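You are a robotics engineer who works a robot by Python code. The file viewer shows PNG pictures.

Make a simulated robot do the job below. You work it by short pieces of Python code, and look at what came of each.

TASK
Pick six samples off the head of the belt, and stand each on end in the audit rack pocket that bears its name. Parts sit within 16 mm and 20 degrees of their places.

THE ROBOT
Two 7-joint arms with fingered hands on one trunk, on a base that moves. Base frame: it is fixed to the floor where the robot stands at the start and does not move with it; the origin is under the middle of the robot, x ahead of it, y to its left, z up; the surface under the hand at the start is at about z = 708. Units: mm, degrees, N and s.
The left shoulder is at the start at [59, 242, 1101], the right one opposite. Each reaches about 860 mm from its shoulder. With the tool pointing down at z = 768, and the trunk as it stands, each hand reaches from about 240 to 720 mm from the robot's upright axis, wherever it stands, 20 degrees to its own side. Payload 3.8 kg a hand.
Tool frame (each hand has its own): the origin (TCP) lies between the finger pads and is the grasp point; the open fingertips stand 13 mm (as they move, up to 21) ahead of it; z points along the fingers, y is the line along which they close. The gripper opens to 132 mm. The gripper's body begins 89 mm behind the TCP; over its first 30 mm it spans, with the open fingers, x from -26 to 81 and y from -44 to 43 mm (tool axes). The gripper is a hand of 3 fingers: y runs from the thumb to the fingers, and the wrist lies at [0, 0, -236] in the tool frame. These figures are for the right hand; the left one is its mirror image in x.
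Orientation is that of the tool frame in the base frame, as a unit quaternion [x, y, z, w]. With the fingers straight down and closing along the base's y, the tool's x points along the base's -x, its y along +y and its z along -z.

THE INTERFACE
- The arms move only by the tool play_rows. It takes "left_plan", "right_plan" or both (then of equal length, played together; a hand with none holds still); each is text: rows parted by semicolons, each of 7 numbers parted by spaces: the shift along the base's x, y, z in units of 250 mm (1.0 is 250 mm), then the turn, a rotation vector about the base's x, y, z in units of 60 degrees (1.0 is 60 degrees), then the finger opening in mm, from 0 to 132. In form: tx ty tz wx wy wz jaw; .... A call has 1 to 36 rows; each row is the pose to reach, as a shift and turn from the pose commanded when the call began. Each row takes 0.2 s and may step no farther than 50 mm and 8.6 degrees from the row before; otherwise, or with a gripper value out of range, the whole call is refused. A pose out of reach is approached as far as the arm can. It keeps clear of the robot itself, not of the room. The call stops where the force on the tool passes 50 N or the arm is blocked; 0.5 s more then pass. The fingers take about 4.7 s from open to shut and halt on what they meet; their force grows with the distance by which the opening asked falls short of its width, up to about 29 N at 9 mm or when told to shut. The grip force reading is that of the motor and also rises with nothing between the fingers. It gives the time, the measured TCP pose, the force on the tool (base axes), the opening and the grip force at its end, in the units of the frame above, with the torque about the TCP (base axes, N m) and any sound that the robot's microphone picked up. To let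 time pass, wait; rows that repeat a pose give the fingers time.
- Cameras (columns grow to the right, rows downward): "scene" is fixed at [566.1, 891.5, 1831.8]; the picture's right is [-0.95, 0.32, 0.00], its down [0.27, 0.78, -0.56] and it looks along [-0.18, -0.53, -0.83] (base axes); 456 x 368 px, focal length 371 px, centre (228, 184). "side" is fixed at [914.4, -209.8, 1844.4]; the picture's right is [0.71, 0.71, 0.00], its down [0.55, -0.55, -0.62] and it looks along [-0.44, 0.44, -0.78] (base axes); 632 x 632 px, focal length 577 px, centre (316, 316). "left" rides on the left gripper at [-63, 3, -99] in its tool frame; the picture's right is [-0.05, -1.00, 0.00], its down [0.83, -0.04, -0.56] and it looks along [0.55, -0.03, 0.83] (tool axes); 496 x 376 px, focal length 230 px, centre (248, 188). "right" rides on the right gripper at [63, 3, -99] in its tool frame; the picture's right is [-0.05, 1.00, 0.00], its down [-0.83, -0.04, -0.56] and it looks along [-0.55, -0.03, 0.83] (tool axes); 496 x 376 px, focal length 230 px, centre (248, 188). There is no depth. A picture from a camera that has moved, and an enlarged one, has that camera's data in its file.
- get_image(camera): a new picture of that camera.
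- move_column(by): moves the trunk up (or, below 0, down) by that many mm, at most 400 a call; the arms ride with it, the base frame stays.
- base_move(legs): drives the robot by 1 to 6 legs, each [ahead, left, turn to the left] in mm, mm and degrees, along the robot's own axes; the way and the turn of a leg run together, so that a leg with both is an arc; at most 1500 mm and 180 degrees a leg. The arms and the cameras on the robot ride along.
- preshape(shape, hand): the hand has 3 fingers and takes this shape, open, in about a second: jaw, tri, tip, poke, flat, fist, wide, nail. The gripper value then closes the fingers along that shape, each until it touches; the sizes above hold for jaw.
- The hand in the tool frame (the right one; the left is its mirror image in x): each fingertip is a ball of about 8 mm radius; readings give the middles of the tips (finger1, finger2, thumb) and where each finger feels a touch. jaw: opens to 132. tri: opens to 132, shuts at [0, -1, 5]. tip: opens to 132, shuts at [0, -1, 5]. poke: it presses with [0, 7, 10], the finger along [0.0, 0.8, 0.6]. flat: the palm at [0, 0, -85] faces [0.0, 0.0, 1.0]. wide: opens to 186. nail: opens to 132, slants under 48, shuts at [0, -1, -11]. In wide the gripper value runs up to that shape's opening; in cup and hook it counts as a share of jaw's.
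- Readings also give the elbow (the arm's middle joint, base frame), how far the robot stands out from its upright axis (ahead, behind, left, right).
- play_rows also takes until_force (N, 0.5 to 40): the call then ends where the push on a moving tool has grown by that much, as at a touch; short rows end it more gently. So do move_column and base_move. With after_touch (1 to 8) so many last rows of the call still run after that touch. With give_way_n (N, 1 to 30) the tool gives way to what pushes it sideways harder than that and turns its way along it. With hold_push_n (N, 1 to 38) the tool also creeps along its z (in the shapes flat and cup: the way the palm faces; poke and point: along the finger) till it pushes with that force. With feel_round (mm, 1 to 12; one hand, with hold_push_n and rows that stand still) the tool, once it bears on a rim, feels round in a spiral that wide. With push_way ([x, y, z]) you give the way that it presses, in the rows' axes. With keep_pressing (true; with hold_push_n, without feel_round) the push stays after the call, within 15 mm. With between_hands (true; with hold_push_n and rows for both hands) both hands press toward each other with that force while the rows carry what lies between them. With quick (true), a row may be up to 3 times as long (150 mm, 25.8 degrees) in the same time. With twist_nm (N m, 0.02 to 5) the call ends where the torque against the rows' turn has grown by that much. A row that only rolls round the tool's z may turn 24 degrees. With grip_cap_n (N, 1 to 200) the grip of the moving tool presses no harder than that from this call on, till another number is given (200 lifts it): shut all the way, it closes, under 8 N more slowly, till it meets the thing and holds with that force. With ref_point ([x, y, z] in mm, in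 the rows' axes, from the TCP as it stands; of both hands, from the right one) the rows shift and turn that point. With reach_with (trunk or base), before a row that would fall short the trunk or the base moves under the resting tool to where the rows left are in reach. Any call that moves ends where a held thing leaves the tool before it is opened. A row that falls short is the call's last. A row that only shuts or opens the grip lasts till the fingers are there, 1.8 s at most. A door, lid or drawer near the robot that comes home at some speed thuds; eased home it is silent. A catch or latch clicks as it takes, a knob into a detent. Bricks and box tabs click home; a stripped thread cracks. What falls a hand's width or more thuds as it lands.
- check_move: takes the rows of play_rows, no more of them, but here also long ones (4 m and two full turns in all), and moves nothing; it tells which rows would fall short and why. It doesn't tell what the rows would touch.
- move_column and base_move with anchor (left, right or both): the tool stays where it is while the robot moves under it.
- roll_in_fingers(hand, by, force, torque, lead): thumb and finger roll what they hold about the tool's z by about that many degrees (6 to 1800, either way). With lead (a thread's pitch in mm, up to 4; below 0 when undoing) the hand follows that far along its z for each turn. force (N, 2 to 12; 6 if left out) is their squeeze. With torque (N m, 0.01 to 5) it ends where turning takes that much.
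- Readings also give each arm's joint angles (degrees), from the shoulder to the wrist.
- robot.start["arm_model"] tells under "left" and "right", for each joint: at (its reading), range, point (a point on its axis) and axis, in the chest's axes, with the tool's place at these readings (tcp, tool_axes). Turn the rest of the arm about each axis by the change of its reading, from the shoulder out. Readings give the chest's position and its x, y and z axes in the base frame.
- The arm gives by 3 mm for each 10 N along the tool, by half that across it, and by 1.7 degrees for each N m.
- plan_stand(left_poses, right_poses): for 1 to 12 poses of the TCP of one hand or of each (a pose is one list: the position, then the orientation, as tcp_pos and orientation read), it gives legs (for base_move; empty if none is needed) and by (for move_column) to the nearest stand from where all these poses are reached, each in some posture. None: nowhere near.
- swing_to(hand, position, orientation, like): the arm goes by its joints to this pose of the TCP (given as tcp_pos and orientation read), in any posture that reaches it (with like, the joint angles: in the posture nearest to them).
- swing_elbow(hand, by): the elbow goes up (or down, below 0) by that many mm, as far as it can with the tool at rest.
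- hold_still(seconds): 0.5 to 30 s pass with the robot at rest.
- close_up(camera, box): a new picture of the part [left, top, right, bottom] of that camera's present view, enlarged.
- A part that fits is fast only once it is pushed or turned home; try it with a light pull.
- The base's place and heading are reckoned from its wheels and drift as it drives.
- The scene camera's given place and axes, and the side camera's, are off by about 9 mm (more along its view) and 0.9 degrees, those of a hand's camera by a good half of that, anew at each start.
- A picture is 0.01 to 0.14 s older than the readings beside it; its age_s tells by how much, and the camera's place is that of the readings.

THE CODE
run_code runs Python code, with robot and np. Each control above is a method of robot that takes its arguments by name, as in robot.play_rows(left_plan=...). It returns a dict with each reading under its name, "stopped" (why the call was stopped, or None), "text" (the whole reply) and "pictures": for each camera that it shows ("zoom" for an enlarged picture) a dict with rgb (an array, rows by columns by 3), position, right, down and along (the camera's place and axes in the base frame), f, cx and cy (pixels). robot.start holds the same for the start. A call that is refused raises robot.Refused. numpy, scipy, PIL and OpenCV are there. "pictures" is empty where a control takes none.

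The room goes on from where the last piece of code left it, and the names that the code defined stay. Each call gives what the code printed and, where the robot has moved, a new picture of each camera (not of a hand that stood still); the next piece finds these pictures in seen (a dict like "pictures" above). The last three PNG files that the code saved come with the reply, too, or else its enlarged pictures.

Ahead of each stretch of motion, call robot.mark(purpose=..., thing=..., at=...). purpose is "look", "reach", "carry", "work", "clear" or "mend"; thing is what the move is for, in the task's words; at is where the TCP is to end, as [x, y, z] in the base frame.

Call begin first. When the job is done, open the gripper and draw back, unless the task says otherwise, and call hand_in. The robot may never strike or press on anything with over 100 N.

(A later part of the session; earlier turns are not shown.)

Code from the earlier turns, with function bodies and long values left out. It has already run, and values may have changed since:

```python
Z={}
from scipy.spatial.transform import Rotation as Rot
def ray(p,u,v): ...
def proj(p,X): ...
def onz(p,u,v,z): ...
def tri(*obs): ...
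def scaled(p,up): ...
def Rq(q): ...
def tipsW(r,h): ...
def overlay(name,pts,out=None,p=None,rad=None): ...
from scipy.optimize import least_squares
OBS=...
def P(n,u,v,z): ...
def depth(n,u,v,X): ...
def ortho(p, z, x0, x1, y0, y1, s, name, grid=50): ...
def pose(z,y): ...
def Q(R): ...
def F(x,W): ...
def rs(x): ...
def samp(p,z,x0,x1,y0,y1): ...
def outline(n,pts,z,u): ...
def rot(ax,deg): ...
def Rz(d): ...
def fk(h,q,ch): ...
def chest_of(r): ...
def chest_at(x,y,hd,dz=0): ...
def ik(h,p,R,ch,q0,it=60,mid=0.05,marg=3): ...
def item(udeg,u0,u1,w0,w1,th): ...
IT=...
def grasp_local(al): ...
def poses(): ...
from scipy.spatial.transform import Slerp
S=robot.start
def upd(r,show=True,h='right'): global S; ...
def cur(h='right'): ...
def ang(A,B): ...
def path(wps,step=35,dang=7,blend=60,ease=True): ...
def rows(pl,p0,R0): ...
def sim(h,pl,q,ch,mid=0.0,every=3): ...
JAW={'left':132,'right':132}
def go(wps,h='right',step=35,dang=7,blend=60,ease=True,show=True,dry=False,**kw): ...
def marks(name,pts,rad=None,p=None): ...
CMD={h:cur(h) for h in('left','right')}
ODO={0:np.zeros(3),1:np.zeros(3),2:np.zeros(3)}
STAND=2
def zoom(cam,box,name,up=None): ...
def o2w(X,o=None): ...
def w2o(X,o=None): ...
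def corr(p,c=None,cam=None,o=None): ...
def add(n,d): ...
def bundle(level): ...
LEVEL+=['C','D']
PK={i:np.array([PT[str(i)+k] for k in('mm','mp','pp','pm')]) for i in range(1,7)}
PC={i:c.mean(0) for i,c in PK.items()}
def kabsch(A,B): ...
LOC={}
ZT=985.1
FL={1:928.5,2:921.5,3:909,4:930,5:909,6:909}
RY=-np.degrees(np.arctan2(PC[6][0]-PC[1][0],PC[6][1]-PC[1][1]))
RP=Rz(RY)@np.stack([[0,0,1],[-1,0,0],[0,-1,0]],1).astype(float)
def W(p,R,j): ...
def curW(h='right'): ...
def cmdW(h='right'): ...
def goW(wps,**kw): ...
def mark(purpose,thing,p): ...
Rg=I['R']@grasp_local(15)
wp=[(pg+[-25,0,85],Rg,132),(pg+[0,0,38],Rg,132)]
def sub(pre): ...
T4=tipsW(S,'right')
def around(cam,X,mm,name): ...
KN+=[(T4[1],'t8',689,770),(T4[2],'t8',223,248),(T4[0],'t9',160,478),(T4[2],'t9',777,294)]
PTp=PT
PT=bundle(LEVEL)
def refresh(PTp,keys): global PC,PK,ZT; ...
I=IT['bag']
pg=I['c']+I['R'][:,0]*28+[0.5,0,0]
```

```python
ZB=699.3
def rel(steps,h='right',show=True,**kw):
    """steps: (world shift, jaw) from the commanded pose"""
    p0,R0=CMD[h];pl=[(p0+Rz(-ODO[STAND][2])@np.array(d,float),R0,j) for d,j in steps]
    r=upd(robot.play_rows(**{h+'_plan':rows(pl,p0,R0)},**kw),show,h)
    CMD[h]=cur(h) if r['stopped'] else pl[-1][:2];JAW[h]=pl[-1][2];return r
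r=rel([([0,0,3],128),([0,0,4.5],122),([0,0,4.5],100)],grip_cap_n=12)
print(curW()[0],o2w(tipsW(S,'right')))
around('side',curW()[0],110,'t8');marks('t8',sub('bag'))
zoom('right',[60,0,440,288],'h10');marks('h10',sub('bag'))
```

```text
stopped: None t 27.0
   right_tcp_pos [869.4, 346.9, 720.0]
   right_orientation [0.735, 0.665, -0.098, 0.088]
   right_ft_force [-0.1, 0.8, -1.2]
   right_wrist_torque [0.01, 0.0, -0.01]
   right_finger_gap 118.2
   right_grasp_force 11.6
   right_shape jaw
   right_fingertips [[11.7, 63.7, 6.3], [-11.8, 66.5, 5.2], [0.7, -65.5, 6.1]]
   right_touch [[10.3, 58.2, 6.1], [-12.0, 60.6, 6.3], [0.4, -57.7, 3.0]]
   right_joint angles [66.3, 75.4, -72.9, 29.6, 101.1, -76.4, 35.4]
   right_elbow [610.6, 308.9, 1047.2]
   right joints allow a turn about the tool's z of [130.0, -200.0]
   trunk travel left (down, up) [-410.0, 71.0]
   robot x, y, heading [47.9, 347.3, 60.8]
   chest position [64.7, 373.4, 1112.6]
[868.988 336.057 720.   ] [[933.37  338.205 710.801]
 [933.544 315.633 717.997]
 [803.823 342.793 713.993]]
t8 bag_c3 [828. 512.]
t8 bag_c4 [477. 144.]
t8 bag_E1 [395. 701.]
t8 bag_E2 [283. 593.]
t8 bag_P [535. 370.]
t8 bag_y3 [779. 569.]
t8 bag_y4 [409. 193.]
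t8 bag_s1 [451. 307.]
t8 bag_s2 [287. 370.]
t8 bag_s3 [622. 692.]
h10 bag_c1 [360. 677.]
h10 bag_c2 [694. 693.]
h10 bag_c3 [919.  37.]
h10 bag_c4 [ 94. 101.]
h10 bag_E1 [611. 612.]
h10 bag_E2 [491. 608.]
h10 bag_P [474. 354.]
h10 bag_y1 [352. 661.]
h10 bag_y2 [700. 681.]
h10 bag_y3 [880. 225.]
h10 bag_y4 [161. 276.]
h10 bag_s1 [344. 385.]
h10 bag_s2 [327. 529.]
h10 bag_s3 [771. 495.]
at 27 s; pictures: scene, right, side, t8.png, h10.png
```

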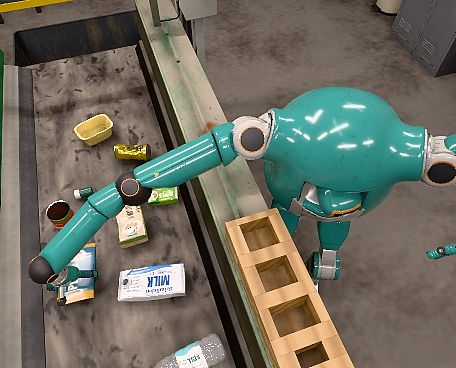

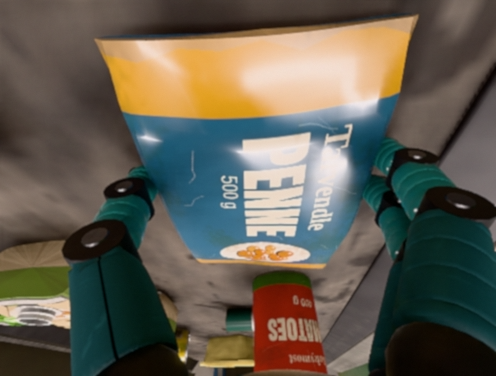

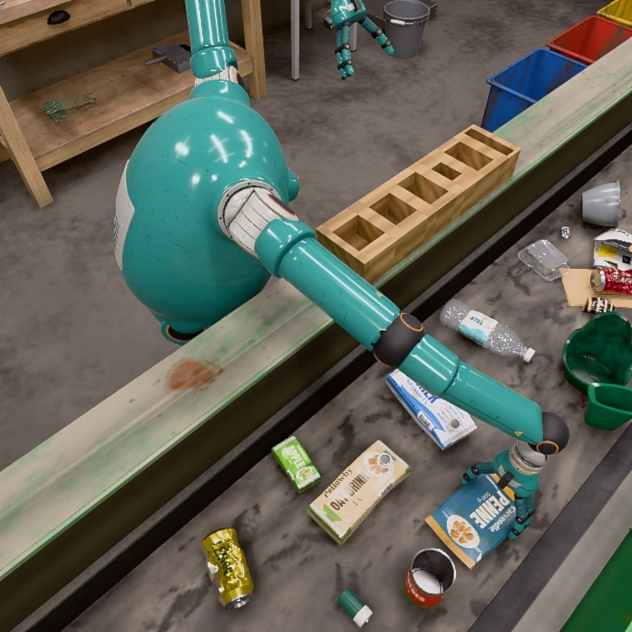

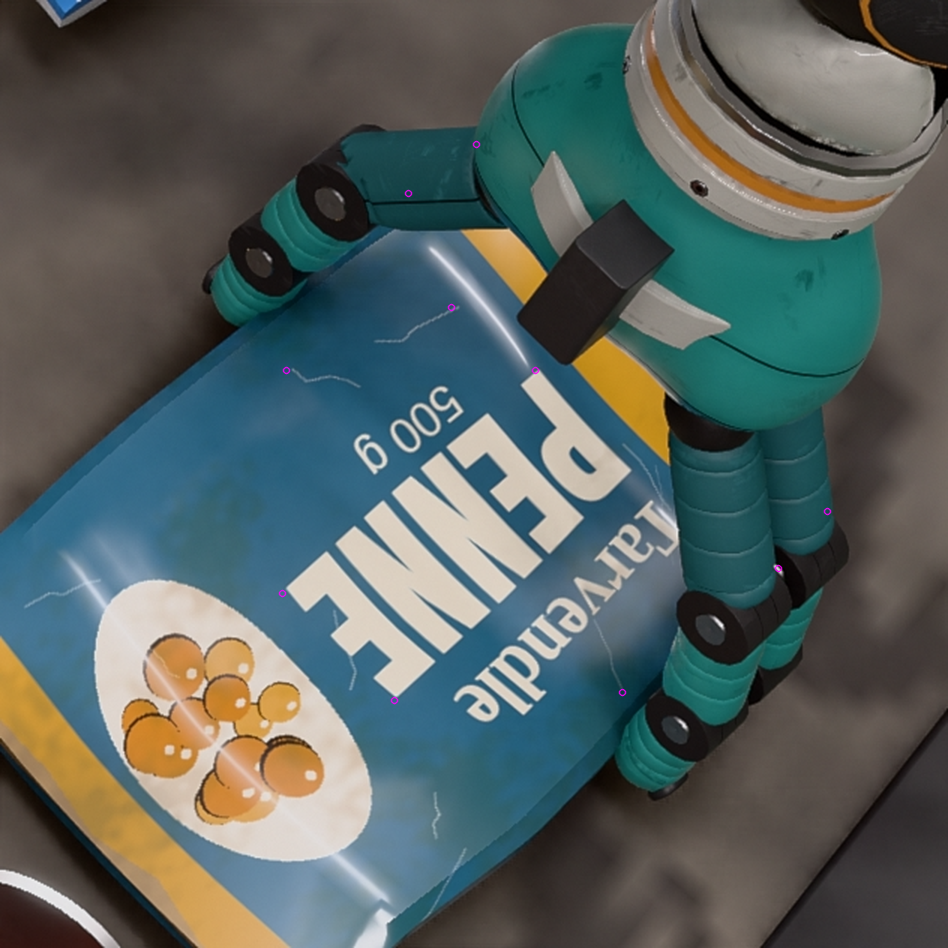

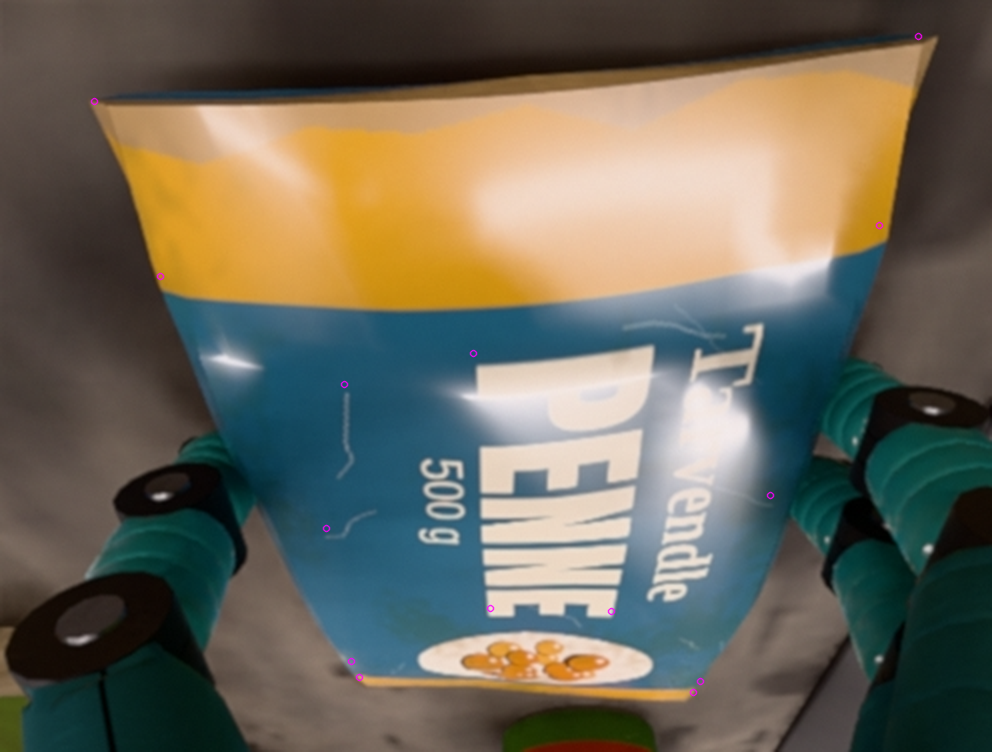

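```python
def boxd(X,c,R,h):
    d=np.abs((X-c)@R)-h;return np.linalg.norm(np.maximum(d,0),axis=-1)+np.minimum(d.max(-1),0)
ENV={'ledge':(np.array([343,430,800.]),Rz(RY),np.array([81,1500,102.])),
 'rack':(np.array([344.5,728,943.]),Rz(RY),np.array([72.5,283,42.5])),
 'rail':(np.array([450,430,720.]),Rz(RY),np.array([28,1500,45.])),
 'farrail':(np.array([1060,430,720.]),Rz(RY),np.array([93,1500,45.])),
 'belt':(np.array([700,430,649.3]),np.eye(3),np.array([400,1500,50.])),
 'tin':(np.array([869.5,124,754.]),np.eye(3),np.array([38,38,55.])),
 'bottle':(np.array([620,675,737.]),np.eye(3),np.array([122,45,38.])),
 'battery':(np.array([802,12,716.]),np.eye(3),np.array([32,17,17.])),
 'tub':(np.array([725,-240,735.]),np.eye(3),np.array([80,65,36.])),
 'pots':(np.array([870,800,780.]),np.eye(3),np.array([110,175,85.]))}
for k,v in IT.items(): ENV[k]=(v['c'],v['R'],np.array([v['L'],v['W'],v['T']])/2)
def hand_sph(j):
    y=min(j,132)/2+8;s=[]
    for x,sg in[(12,1),(-12,1),(0,-1)]: s+=[(x,sg*y,9,8),(x,sg*(y+1),-14,10),(x,sg*(y*.8+8),-42,11),(x,sg*(y*.4+20),-65,11)]
    s+=[(0,22,-110,27),(0,-22,-110,27),(68,0,-108,20),(-36,0,-110,12),(-36,0,-130,12),(0,0,-150,40),(0,0,-190,36),(0,0,-236,42)]
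    return np.array(s,float)
def clear(pl,held=None,skip=(),gap=None):
    q=np.array(S['right_joint angles']);ch=chest_of(S);best={}
    for i,(p,R,j) in enumerate(pl):
        q,e,a,pts=ik('right',p,R,ch,q,it=6,mid=0);pts=o2w(pts)
        p=o2w(p);R=Rz(ODO[STAND][2])@R;s=hand_sph(gap or j)
        t=np.linspace(0,1,8)[:,None]
        parts={'hand':(p+s[:,:3]@R.T,s[:,3]),'arm':(np.vstack([pts[1]+t*(pts[3]-pts[1]),pts[3]+t*(pts[5]-pts[3])]),48)}
        if held:
            k,(ti,Ri)=held;v=IT[k];g=np.stack(np.meshgrid(np.linspace(-.5,.5,9),[-.5,0,.5],[-.5,.5]),-1).reshape(-1,3)*[v['L'],v['W'],v['T']]
            parts['item']=(p+(ti+g@Ri.T)@R.T,0)
        for pn,(X,rr) in parts.items():
            for en,b in ENV.items():
                if en in skip: continue
                d=(boxd(X,*b)-rr).min()
                if d<best.get((pn,en),(60,))[0]: best[(pn,en)]=(round(float(d),1),i)
    print('clearance',best)
def inhand(k):
    p,R=curW();return R.T@(IT[k]['c']-p),R.T@IT[k]['R']
def place_pose(k,i,H,above,Rit=None):
    Rit=RP if Rit is None else Rit
    R=Rit@H[1].T;c=np.array([*PC[i][:2],ZT+above+IT[k]['L']/2]);return c-R@H[0],R
def mid(A,B,t): return Slerp([0,1],Rot.from_matrix([A,B]))(t).as_matrix()
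H=inhand('bag');pp,Rp=place_pose('bag',6,H,18)
mark('carry','penne box',pp-[0,0,94])
p,R=cmdW()
r=goW([(p+[0,0,40],R,100),(p+[-25,25,110],R,100)],step=20,blend=30)
zoom('right',[60,0,440,288],'h11')
```

```text
stopped: None t 29.1
   right_tcp_pos [842.5, 369.6, 830.3]
   right_orientation [0.735, 0.666, -0.096, 0.088]
   right_ft_force [-0.3, 0.0, -0.6]
   right_wrist_torque [0.03, 0.03, 0.04]
   right_finger_gap 116.4
   right_grasp_force 11.5
   right_shape jaw
   right_fingertips [[11.7, 63.9, 6.3], [-11.8, 66.5, 5.2], [0.3, -64.5, 4.6]]
   right_touch [[10.6, 57.7, 5.0], [-12.3, 59.8, 6.0], [-0.2, -57.6, 3.1]]
   right_joint angles [72.3, 91.7, -69.4, 56.2, 97.5, -85.9, 49.1]
   right_elbow [618.4, 257.8, 1131.5]
   right joints allow a turn about the tool's z of [120.0, -220.0]
   trunk travel left (down, up) [-410.0, 71.0]
   robot x, y, heading [47.9, 347.4, 60.8]
   chest position [64.9, 373.5, 1112.6]
err [-0.7 -1.   1.5] 0.0
at 29 s; pictures: scene, right, side, h11.png
```

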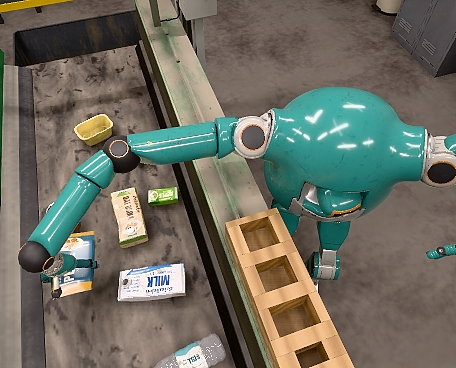

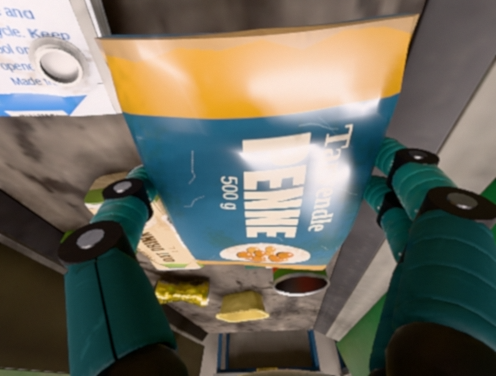

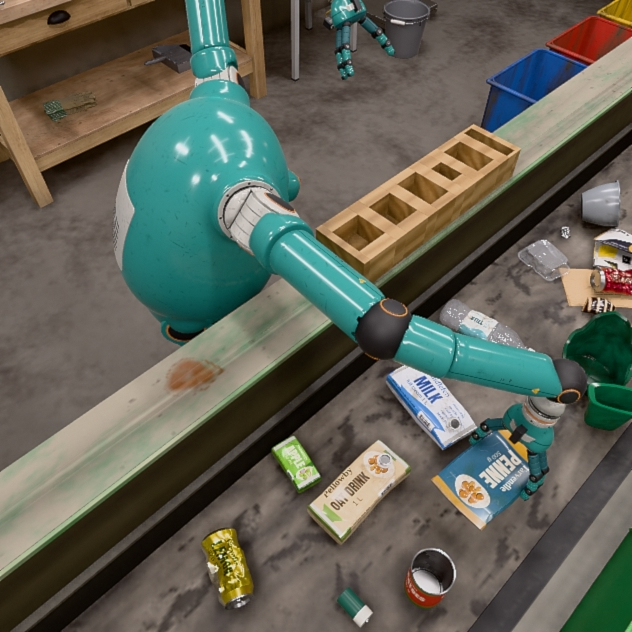

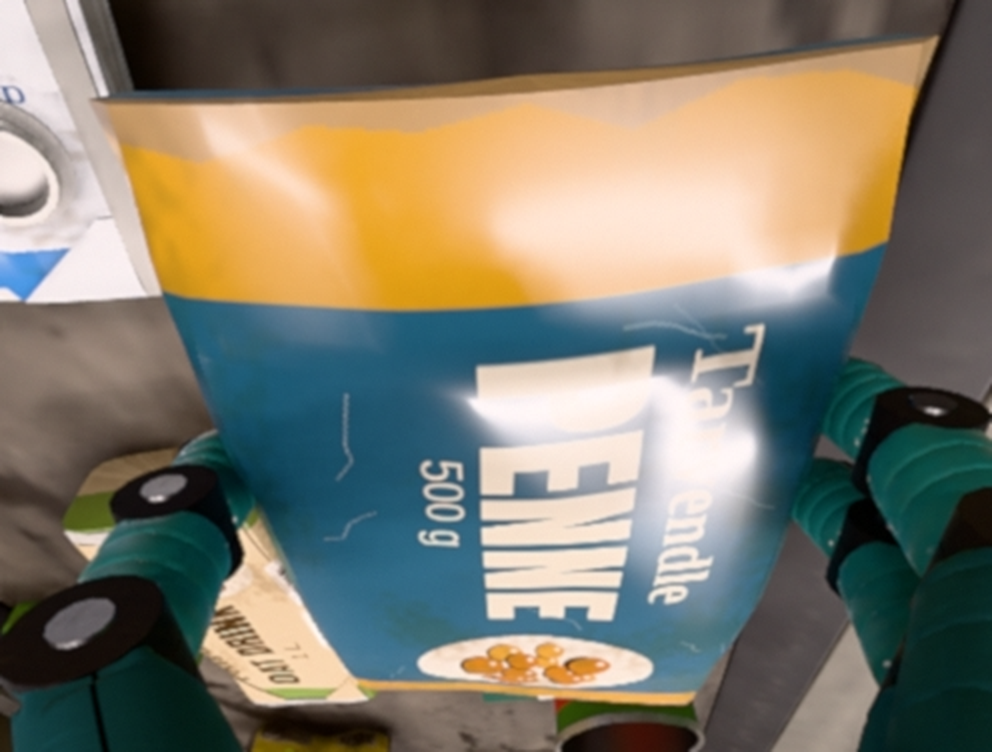

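```python
def fitH(k,H,obs,prior=(6,5)):
    p,R=curW();cams={n:corr(Z[n]) for n in obs}
    def mk(x): return H[0]+x[:3],Rot.from_rotvec(np.radians(x[3:])).as_matrix()@H[1]
    def res(x):
        t,Ri=mk(x);out=[]
        for n,d in obs.items():
            c=cams[n]
            for m,uv in d.items():
                X=p+R@(t+Ri@LOC[k][k+'_'+m]);out+=list((proj(c,X)-uv)*((X-c['position'])@c['along'])/c['f']/.6)
        return np.array(out+list(x[:3]/prior[0])+list(x[3:]/prior[1]))
    s=least_squares(res,np.zeros(6),loss='soft_l1',f_scale=2);print('dH',s.x,'res mm',(s.fun[:-6]*.6).round(1))
    return mk(s.x)
def heldpts(k,H):
    p,R=curW();return {m:p+R@(H[0]+H[1]@x) for m,x in LOC[k].items()}
obsH={'h11':dict(c4=(93,98),c3=(938,35),y4=(162,293),y3=(888,240),P=(476,367),s1=(346,394),s2=(325,539),E2=(487,619),E1=(617,622),s3=(771,507),c2=(692,703))}
H=fitH('bag',H,obsH)
around('side',curW()[0]+[0,-30,0],120,'t8');marks('t8',heldpts('bag',H))
pp,Rp=place_pose('bag',6,H,18);p,R=cmdW()
wp=[([620,700,1110],mid(R,Rp,.65),100),(pp+[20,-25,25],Rp,100),(pp,Rp,100)]
pl=goW(wp+[(pp-[0,0,94],Rp,100)],dry=True,step=40);clear(pl,('bag',H),['bag'],118)
```

```text
dH [ 1.285  0.481 -2.896  0.617 -0.301  0.745] res mm [-0.3  0.7 -0.6  1.8 -0.7 -1.6  0.4 -0.3  0.4 -0.4 -0.1  0.1 -0.1  0.   0.8 -0.1 -1.3  0.2  0.9  0.   0.2 -0.2]
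t8 bag_c1 [ 19. 514.]
t8 bag_c2 [390. 890.]
t8 bag_c3 [868. 432.]
t8 bag_c4 [551. 107.]
t8 bag_E1 [476. 584.]
t8 bag_E2 [374. 490.]
t8 bag_P [604. 301.]
t8 bag_y1 [ 61. 480.]
t8 bag_y2 [430. 846.]
t8 bag_y3 [824. 478.]
t8 bag_y4 [489. 148.]
t8 bag_s1 [528. 245.]
t8 bag_s2 [378. 298.]
t8 bag_s3 [682. 581.]
27 rows
   2 [807. 424. 873.] [ 74.  99. -65.  71. 103. -83.  58.] 0.0 elb [ 607.  233. 1161.] wr [ 810.  447. 1109.]
   5 [752. 504. 940.] [ 78. 104. -60.  86. 108. -78.  68.] 0.0 elb [ 597.  214. 1189.] wr [ 752.  470. 1174.]
   8 [ 698.  584. 1007.] [ 84. 105. -54.  95. 110. -72.  79.] 0.0 elb [ 595.  214. 1198.] wr [ 695.  494. 1226.]
   11 [ 643.  664. 1074.] [ 89. 101. -50. 101. 106. -66.  91.] 0.0 elb [ 601.  236. 1196.] wr [ 639.  524. 1265.]
   14 [ 575.  744. 1116.] [ 95.  92. -48. 107.  93. -59. 108.] 0.0 elb [ 609.  284. 1185.] wr [ 569.  567. 1273.]
   17 [ 490.  824. 1130.] [ 99.  77. -51. 111.  70. -56. 129.] 0.0 elb [ 607.  362. 1167.] wr [ 485.  621. 1252.]
   20 [ 405.  904. 1144.] [102.  60. -54. 108.  46. -56. 144.] 0.0 elb [ 575.  454. 1144.] wr [ 401.  683. 1226.]
   23 [ 344.  966. 1107.] [100.  45. -58. 100.  27. -55. 151.] 0.0 elb [ 531.  517. 1103.] wr [ 340.  737. 1168.]
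   26 [ 339.  971. 1032.] [ 92.  42. -60.  99.  16. -51. 155.] 0.0 elb [ 526.  514. 1055.] wr [ 336.  743. 1093.]
every row is in reach
right fingertips at the last pose, as now bent (base frame): [[404.0, 978.0, 1044.0], [406.0, 972.0, 1021.0], [276.0, 975.0, 1031.0]]
clearance {('item', 'rack'): (-39.4, 25), ('item', 'ledge'): (7.4, 26), ('hand', 'rack'): (25.9, 26), ('arm', 'rack'): (43.4, 26)}
at 29 s; pictures: scene, side, t8.png
```

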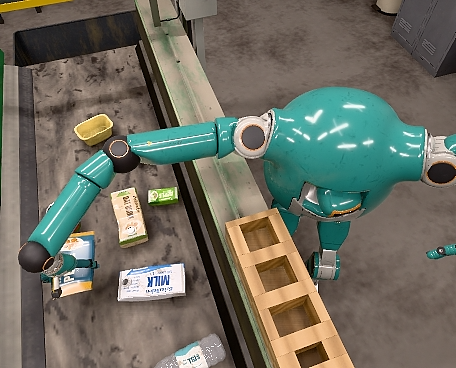

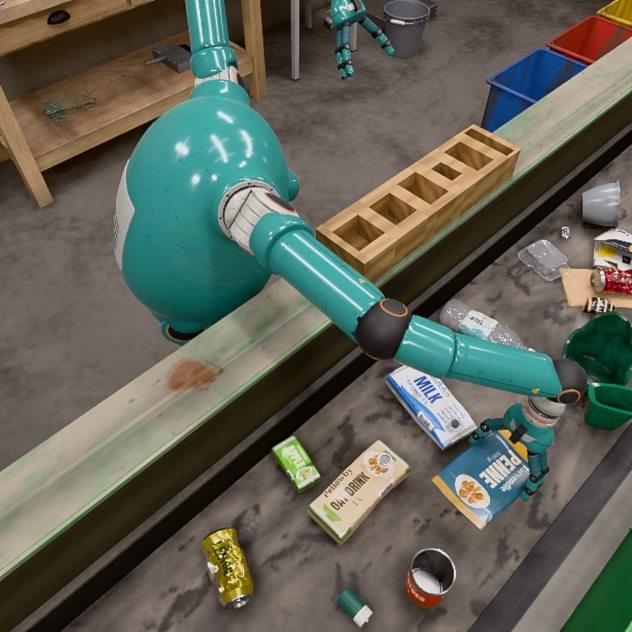

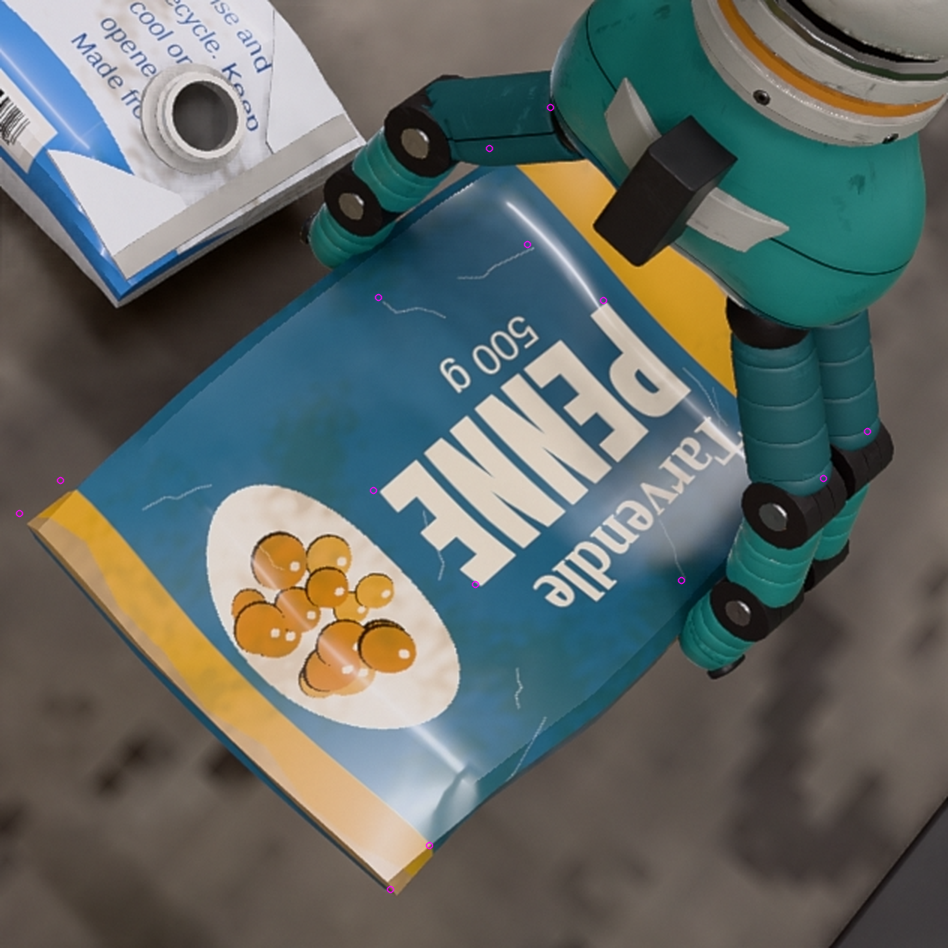

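```python
def plan(wps,step=35,dang=7,blend=60):
    return path([(*CMD['right'],JAW['right'])]+[W(np.array(p,float),R,j) for p,R,j in wps],step,dang,blend)
clear(plan(wp,step=10,dang=1.75),('bag',H),['bag'],118)
r=goW(wp,step=40)
def rackpts(i): return {k:v for k,v in PT.items() if k[0]==str(i) and k[1:]!='fl'}
def views(k,i,H,mm=110):
    pts={**heldpts(k,H),**rackpts(i)}
    around('side',PC[i]+[0,0,50],mm,'vS');marks('vS',pts)
    around('left',PC[i]+[0,0,30],mm*.8,'vL');marks('vL',pts)
    zoom('right',[120,110,420,337],'vH');marks('vH',pts)
views('bag',6,H)
```

```text
clearance {('item', 'rack'): (17.9, 90)}
stopped: None t 34.4
   right_tcp_pos [340.4, 971.3, 1127.3]
   right_orientation [0.561, 0.561, 0.437, -0.425]
   right_ft_force [0.0, 0.9, -0.5]
   right_wrist_torque [0.01, -0.02, 0.01]
   right_finger_gap 116.4
   right_grasp_force 12.0
   right_shape jaw
   right_fingertips [[11.7, 63.9, 6.3], [-11.8, 66.5, 5.2], [0.3, -64.5, 4.6]]
   right_touch [[10.5, 57.7, 5.4], [-11.7, 60.5, 5.7], [0.8, -58.1, 3.2]]
   right_joint angles [103.4, 44.3, -57.8, 97.8, 30.3, -54.8, 150.0]
   right_elbow [527.3, 522.1, 1119.5]
   right joints allow a turn about the tool's z of [100.0, -360.0]
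   trunk travel left (down, up) [-410.0, 71.0]
   robot x, y, heading [47.9, 347.3, 60.8]
   chest position [64.7, 373.5, 1112.4]
err [1.1 0.2 1. ] 0.15
vS bag_c1 [251. 485.]
vS bag_c2 [654. 721.]
vS bag_E1 [580. 396.]
vS bag_E2 [468. 335.]
vS bag_y1 [263. 433.]
vS bag_y2 [661. 669.]
vS bag_y3 [863.  30.]
vS bag_s2 [378. 118.]
vS bag_s3 [754. 273.]
vS 6mm [170. 577.]
vS 6mp [248. 524.]
vS 6pp [700. 755.]
vS 6pm [622. 812.]
vL bag_c1 [629. 211.]
vL bag_c2 [380. 431.]
vL bag_E1 [422. 644.]
vL bag_E2 [486. 605.]
vL bag_y1 [632. 275.]
vL bag_y2 [377. 479.]
vL bag_s2 [562. 747.]
vL 6mm [535. 115.]
vL 6mp [688. 123.]
vL 6pp [453. 376.]
vL 6pm [339. 370.]
vH bag_c1 [253. 505.]
vH bag_c2 [677. 526.]
vH bag_E1 [576. 425.]
vH bag_E2 [423. 420.]
vH bag_P [409. 102.]
vH bag_y1 [243. 486.]
vH bag_y2 [686. 511.]
vH bag_y4 [10.  1.]
vH bag_s1 [243. 140.]
vH bag_s2 [216. 320.]
vH bag_s3 [779. 280.]
vH 6mm [241. 597.]
vH 6mp [255. 495.]
vH 6pp [659. 480.]
vH 6pm [682. 581.]
at 34 s; pictures: scene, right, side, vS.png, vL.png, vH.png
```

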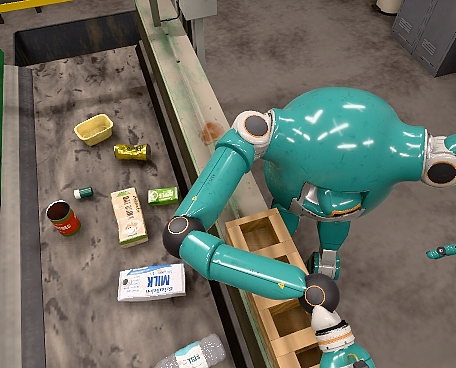

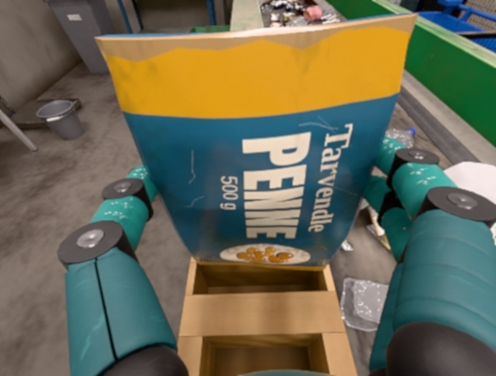

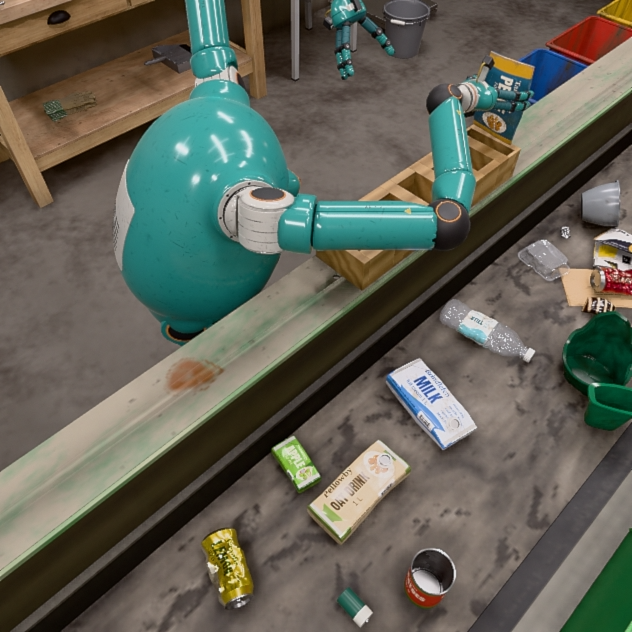

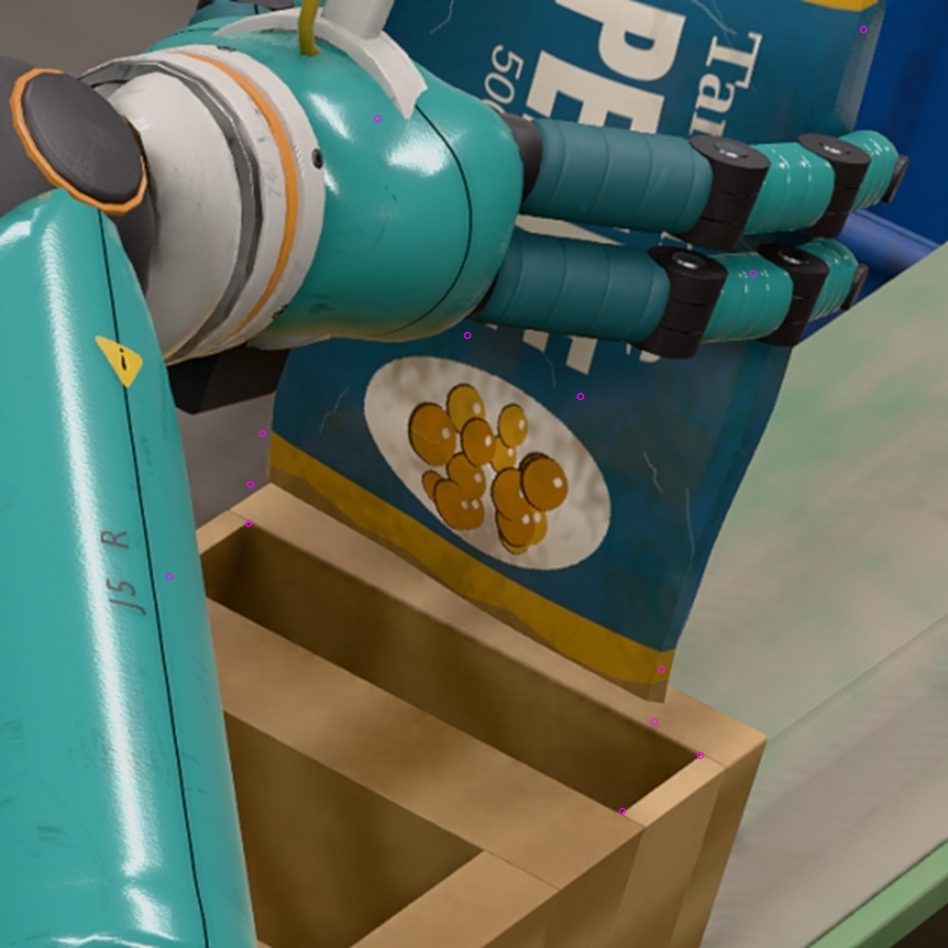

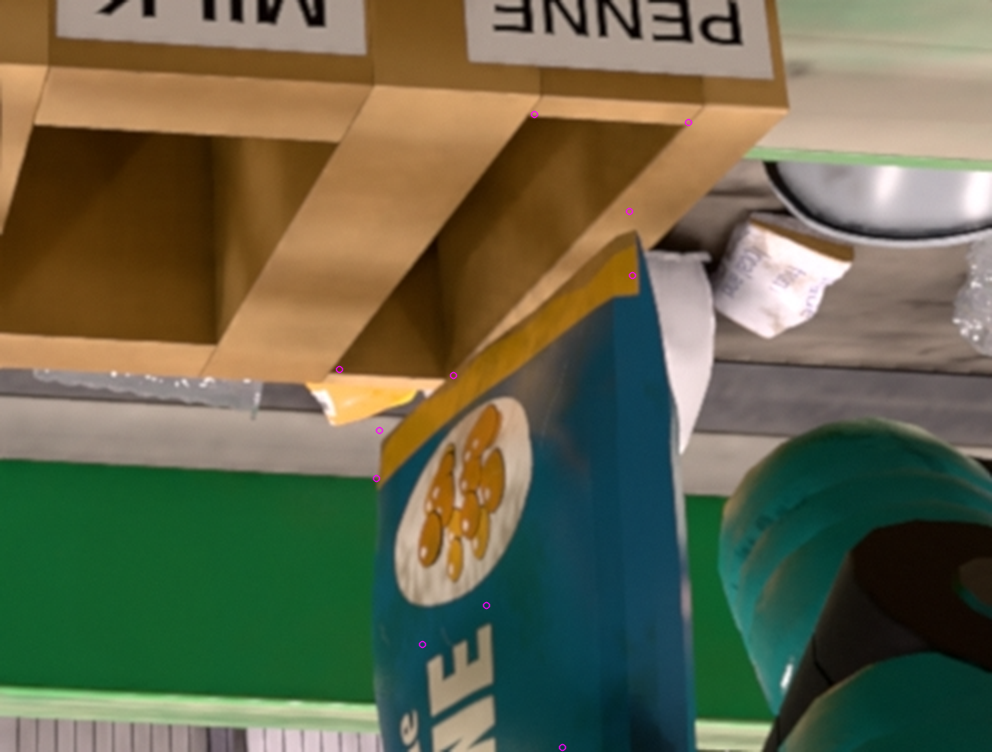

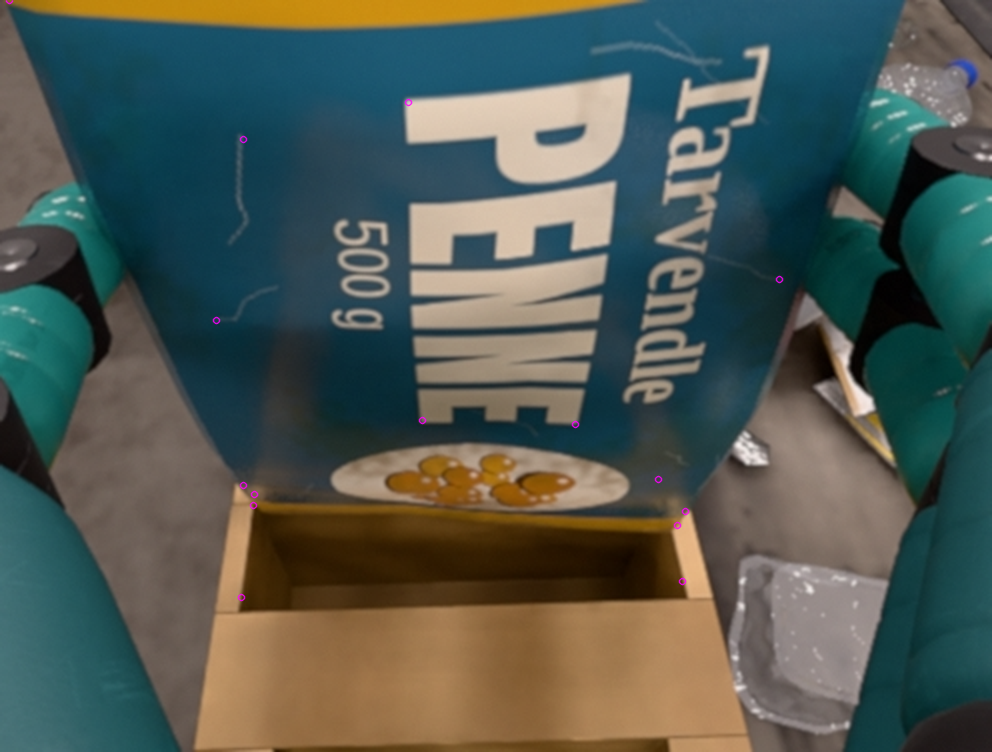

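```python
def fitW(k,H,obs,i,pr=(3,2.5)):
    p,R=curW();cams={n:corr(Z[n]) for n in obs}
    def mk(x):
        E=Rot.from_rotvec(np.radians(x[9:12])).as_matrix()
        return H[0]+x[:3],Rot.from_rotvec(np.radians(x[3:6])).as_matrix()@H[1],p+x[6:9],E@R,E
    def res(x):
        t,Ri,p2,R2,E=mk(x);out=[]
        for n,d in obs.items():
            c=dict(cams[n])
            if Z[n]['cam']=='right':
                c['position']=p2+E@(c['position']-p)
                for a in('right','down','along'): c[a]=E@c[a]
            if Z[n]['cam']=='left': c['position']=c['position']+x[12:15]
            for m,uv in d.items():
                X=PT[m] if m[0] in '123456' else p2+R2@(t+Ri@LOC[k][k+'_'+m])
                out+=list((proj(c,X)-uv)*((X-c['position'])@c['along'])/c['f']/.5)
        return np.array(out+list(x[:3]/pr[0])+list(x[3:6]/pr[1])+list(x[6:9]/5)+list(x[9:12]/.6)+list(x[12:]/1.5))
    s=least_squares(res,np.zeros(15),loss='soft_l1',f_scale=2)
    print('dH',s.x[:6],'hand err',s.x[6:12],'left',s.x[12:],'\nres mm',(s.fun[:-15]*.5).round(1))
    t,Ri,p2,R2,E=mk(s.x);c=p2+R2@t;Rw=R2@Ri
    L=IT[k]['L']
    print('bottom-pocket',(c-Rw[:,0]*L/2-PC[i]).round(1),'centre-pocket',(c-PC[i]).round(1),'rot err',np.degrees(Rot.from_matrix(Rw@RP.T).as_rotvec()).round(2))
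    return R.T@(c-p),R.T@Rw   # effective pose against the reported hand
He=fitW('bag',H,{'vS':dict(c1=(267,481),c2=(658,702),y1=(272,431),y2=(671,650),E1=(586,375),y3=(870,8)),
'vL':{**dict(c1=(636,231),c2=(382,442),y1=(637,294),y2=(378,490),E1=(428,661),E2=(492,623)),'6mm':(534,117),'6mp':(688,125),'6pm':(337,372),'6pp':(451,378)},
'vH':{**dict(P=(406,101),E1=(579,425),E2=(420,422),s1=(241,135),s2=(216,320),s3=(780,280),c2=(675,529)),'6mm':(240,612),'6pm':(689,598)}},6)
pp,Rp=place_pose('bag',6,He,8);print(pp,curW()[0],cmdW()[0])
```

```text
dH [ 0.274 -0.054 -0.562 -0.226 -0.625 -0.157] hand err [-0.39   2.139  2.75   0.474 -0.242 -0.026] left [-0.242  0.611 -0.515] 
res mm [-1.9 -2.1  1.2  0.9 -0.3 -2.5 -0.3  0.8  0.4  0.9 -0.1  0.1 -0.2 -0.7  0.2  1.1  0.4 -0.6  0.5  1.2 -0.  -0.1  0.2 -0.3 -0.5  0.1 -0.6  0.1 -0.  -0.1  0.
 -0.  -0.  -0.4 -0.5  0.4  0.6 -0.  -0.1  0.2 -0.3 -0.   0.1 -0.1  1.5  0.4  0.2  0.  -1.9 -0.5]
bottom-pocket [ 1.2  1.6 22.5] centre-pocket [  0.7   2.  116.9] rot err [-0.24 -0.33 -0.17]
[ 350.151  967.233 1113.053] [ 350.651  969.336 1127.3  ] [ 349.585  969.194 1126.281]
at 34 s; pictures: none, as the robot has not moved
```

```python
pp=pp+[-0.5,0,0]
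r=goW([(pp,Rp,100),(pp-[0,0,88],Rp,100)],step=5,blend=4,ease=False,until_force=4)
p,R=curW();print(p,'bottom z',(p+R@He[0])[2]-IT['bag']['L']/2)
around('side',PC[6]+[0,0,40],110,'vS');around('left',PC[6]+[0,0,30],90,'vL');zoom('right',[60,60,440,348],'vH');
```

```text
stopped: stopped in row 21 (right hand): the force on the tool changed by as much as was asked; the commanded pose now lies on the row's line, as far along as the tool got t 39.4
   right_tcp_pos [339.3, 967.4, 1029.0]
   right_orientation [0.561, 0.559, 0.436, -0.428]
   right_ft_force [0.4, -0.3, 2.2]
   right_wrist_torque [-0.01, 0.0, 0.02]
   right_finger_gap 116.3
   right_grasp_force 11.6
   right_shape jaw
   right_fingertips [[11.7, 63.9, 6.3], [-11.8, 66.5, 5.2], [0.3, -64.5, 4.6]]
   right_touch [[10.8, 58.4, 4.7], [-11.2, 59.6, 4.4], [0.0, -57.9, 3.7]]
   right_joint angles [87.4, 38.8, -52.9, 99.3, 16.1, -52.7, 148.8]
   right_elbow [518.6, 511.5, 1025.6]
   right joints allow a turn about the tool's z of [100.0, -360.0]
   trunk travel left (down, up) [-410.0, 71.0]
   robot x, y, heading [47.9, 347.4, 60.8]
   chest position [64.7, 373.2, 1112.7]
   stopped in row 21 (right hand) the force on the tool changed by as much as was asked; the commanded pose now lies on the row's line, as far along as the tool got
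err [-0.1 -1.8  3.9] 0.1
[ 349.485  965.456 1029.   ] bottom z 909.3115721816125
at 39 s; pictures: scene, right, side, vS.png, vL.png, vH.png
```

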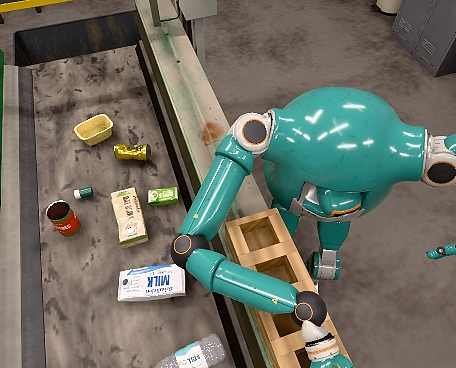

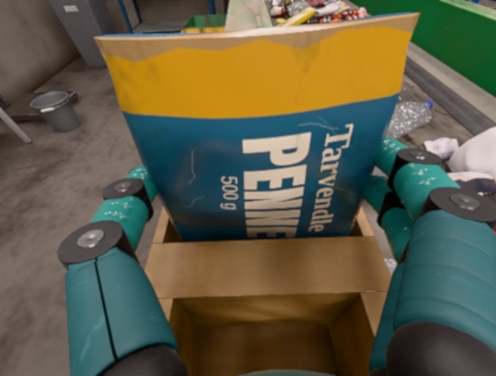

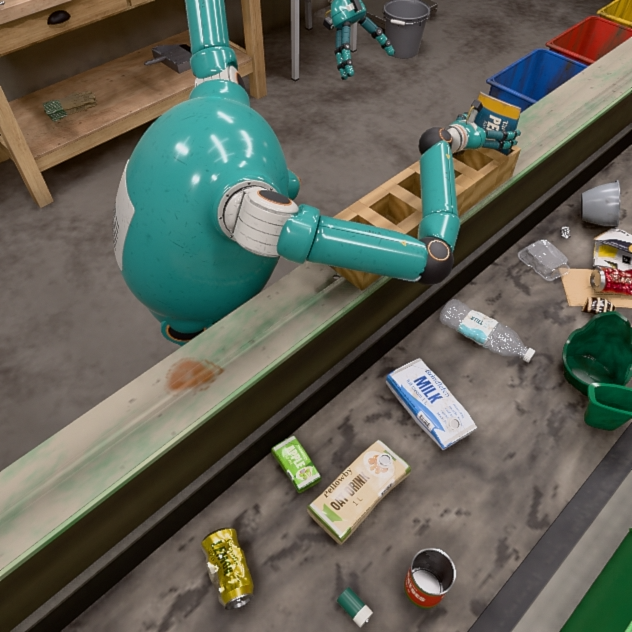

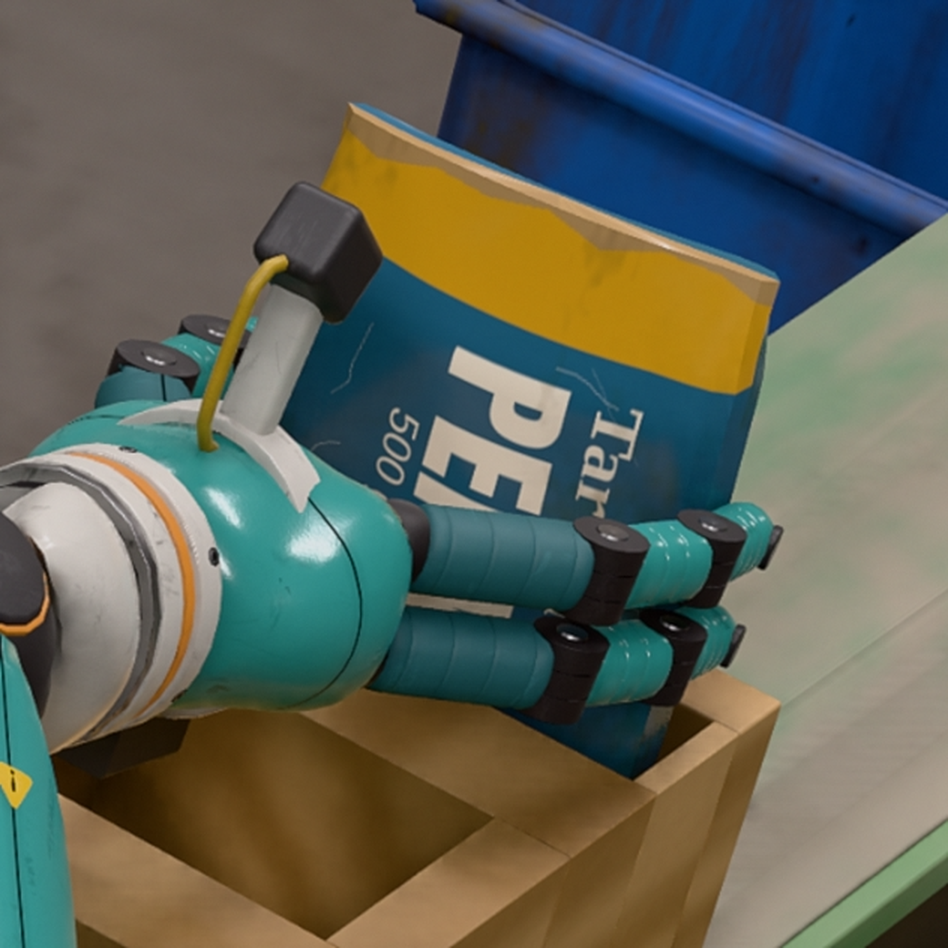

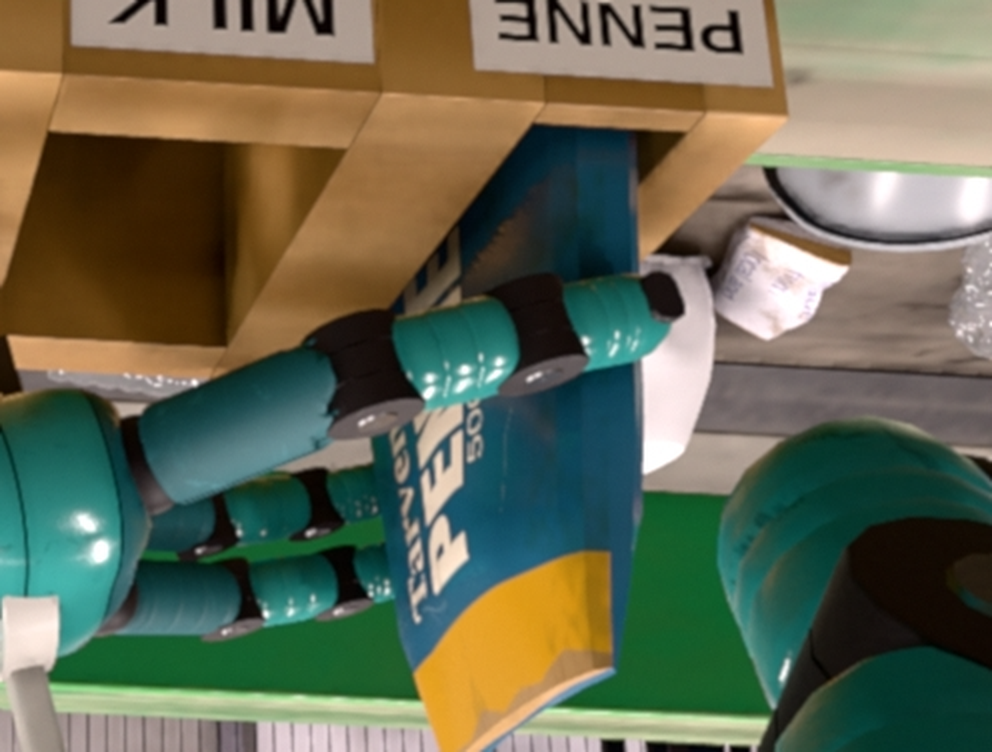

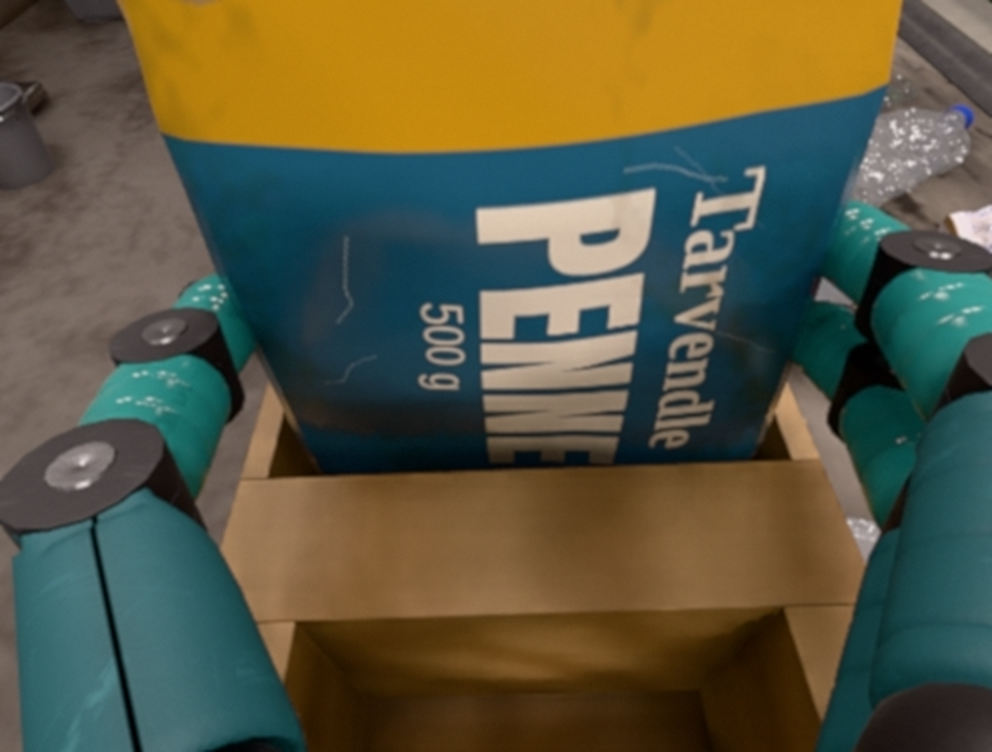

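```python
def placed(k,i):
    v=IT[k];ENV[k]=(np.array([*PC[i][:2],FL[i]+v['L']/2]),RP,np.array([v['L'],v['W']+6,v['T']+10])/2)
p,R=cmdW();pb=p-R[:,2]*60+[0,0,12]
mark('clear','penne box',pb)
r=rel([([0,0,0],132)])
placed('bag',6)
I=IT['milk'];Rg=I['R']@grasp_local(25);pg=I['c']+I['R'][:,0]*25;pg[2]=ZB+30
wp=[([520,680,1040],mid(R,Rg,.45),128),(pg+[-10,25,130],Rg,124),(pg+[0,0,55],Rg,124)]
pl=goW([(pb,R,132)]+wp+[(pg,Rg,124)],dry=True,step=40);clear(pl)
```

```text
stopped: None t 40.7
   left_mean force [-0.04, -0.04, 0.01]
   right_tcp_pos [339.5, 967.6, 1028.7]
   right_orientation [0.562, 0.558, 0.435, -0.428]
   right_ft_force [-1.3, 0.4, 0.4]
   right_mean force [-0.09, -0.17, 0.38]
   right_wrist_torque [0.0, -0.01, -0.03]
   right_finger_gap 131.1
   right_grasp_force 0.0
   right_shape jaw
   right_fingertips [[11.3, 73.5, 5.0], [-12.2, 74.0, 5.5], [0.8, -75.1, 4.5]]
   right_joint angles [87.4, 38.8, -52.9, 99.3, 16.1, -52.6, 148.8]
   right_elbow [518.6, 511.5, 1025.6]
   right joints allow a turn about the tool's z of [100.0, -360.0]
   trunk travel left (down, up) [-410.0, 71.0]
   robot x, y, heading [47.9, 347.3, 60.8]
   chest position [64.7, 373.3, 1112.7]
26 rows
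   2 [ 351.  901. 1052.] [ 85.  47. -49. 115.  21. -64. 152.] 0.0 elb [ 550.  477. 1036.] wr [ 343.  675. 1120.]
   5 [ 408.  820. 1050.] [ 81.  57. -39. 126.  38. -77. 162.] 0.0 elb [ 584.  424. 1053.] wr [ 380.  614. 1161.]
   8 [ 470.  742. 1044.] [ 75.  69. -26. 129.  59. -84. 169.] 0.0 elb [ 608.  358. 1073.] wr [ 435.  567. 1200.]
   11 [ 525.  667. 1024.] [ 61.  75.  -8. 125.  76. -91. 169.] 0.0 elb [ 614.  298. 1067.] wr [ 502.  531. 1217.]
   14 [567. 600. 974.] [ 45.  75.   6. 119.  85. -98. 169.] 0.0 elb [ 607.  251. 1039.] wr [ 570.  506. 1191.]
   17 [607. 534. 922.] [  31.   75.   14.  108.   92. -102.  169.] 0.0 elb [ 596.  210. 1024.] wr [ 649.  477. 1148.]
   20 [647. 469. 868.] [  24.   76.   13.   92.   98. -105.  169.] 0.0 elb [ 589.  185. 1023.] wr [ 732.  440. 1086.]
   23 [667. 430. 769.] [  20.   70.    9.   82.   92. -100.  161.] 0.0 elb [574. 176. 988.] wr [764. 407. 983.]
   25 [667. 428. 729.] [ 20.  67.   5.  78.  88. -97. 158.] 0.0 elb [568. 182. 970.] wr [764. 406. 944.]
right hand would fall short: row 18, 19 (row 18: joint 6, 7 at its end (1 is at the shoulder); short by 30.0 mm and 7.0 degrees; another posture of the arm reaches the last pose; with reach_with the robot looks for a place from which the rows are in reach)
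right fingertips at the last pose, as now bent (base frame): [[660.0, 355.0, 720.0], [638.0, 360.0, 730.0], [683.0, 502.0, 726.0]]
clearance {('hand', 'rack'): (27.8, 0), ('hand', 'bag'): (0.9, 0), ('arm', 'rack'): (30.4, 0), ('hand', 'milk'): (8.8, 25), ('hand', 'belt'): (8.8, 25)}
at 41 s; pictures: scene, right, side
```

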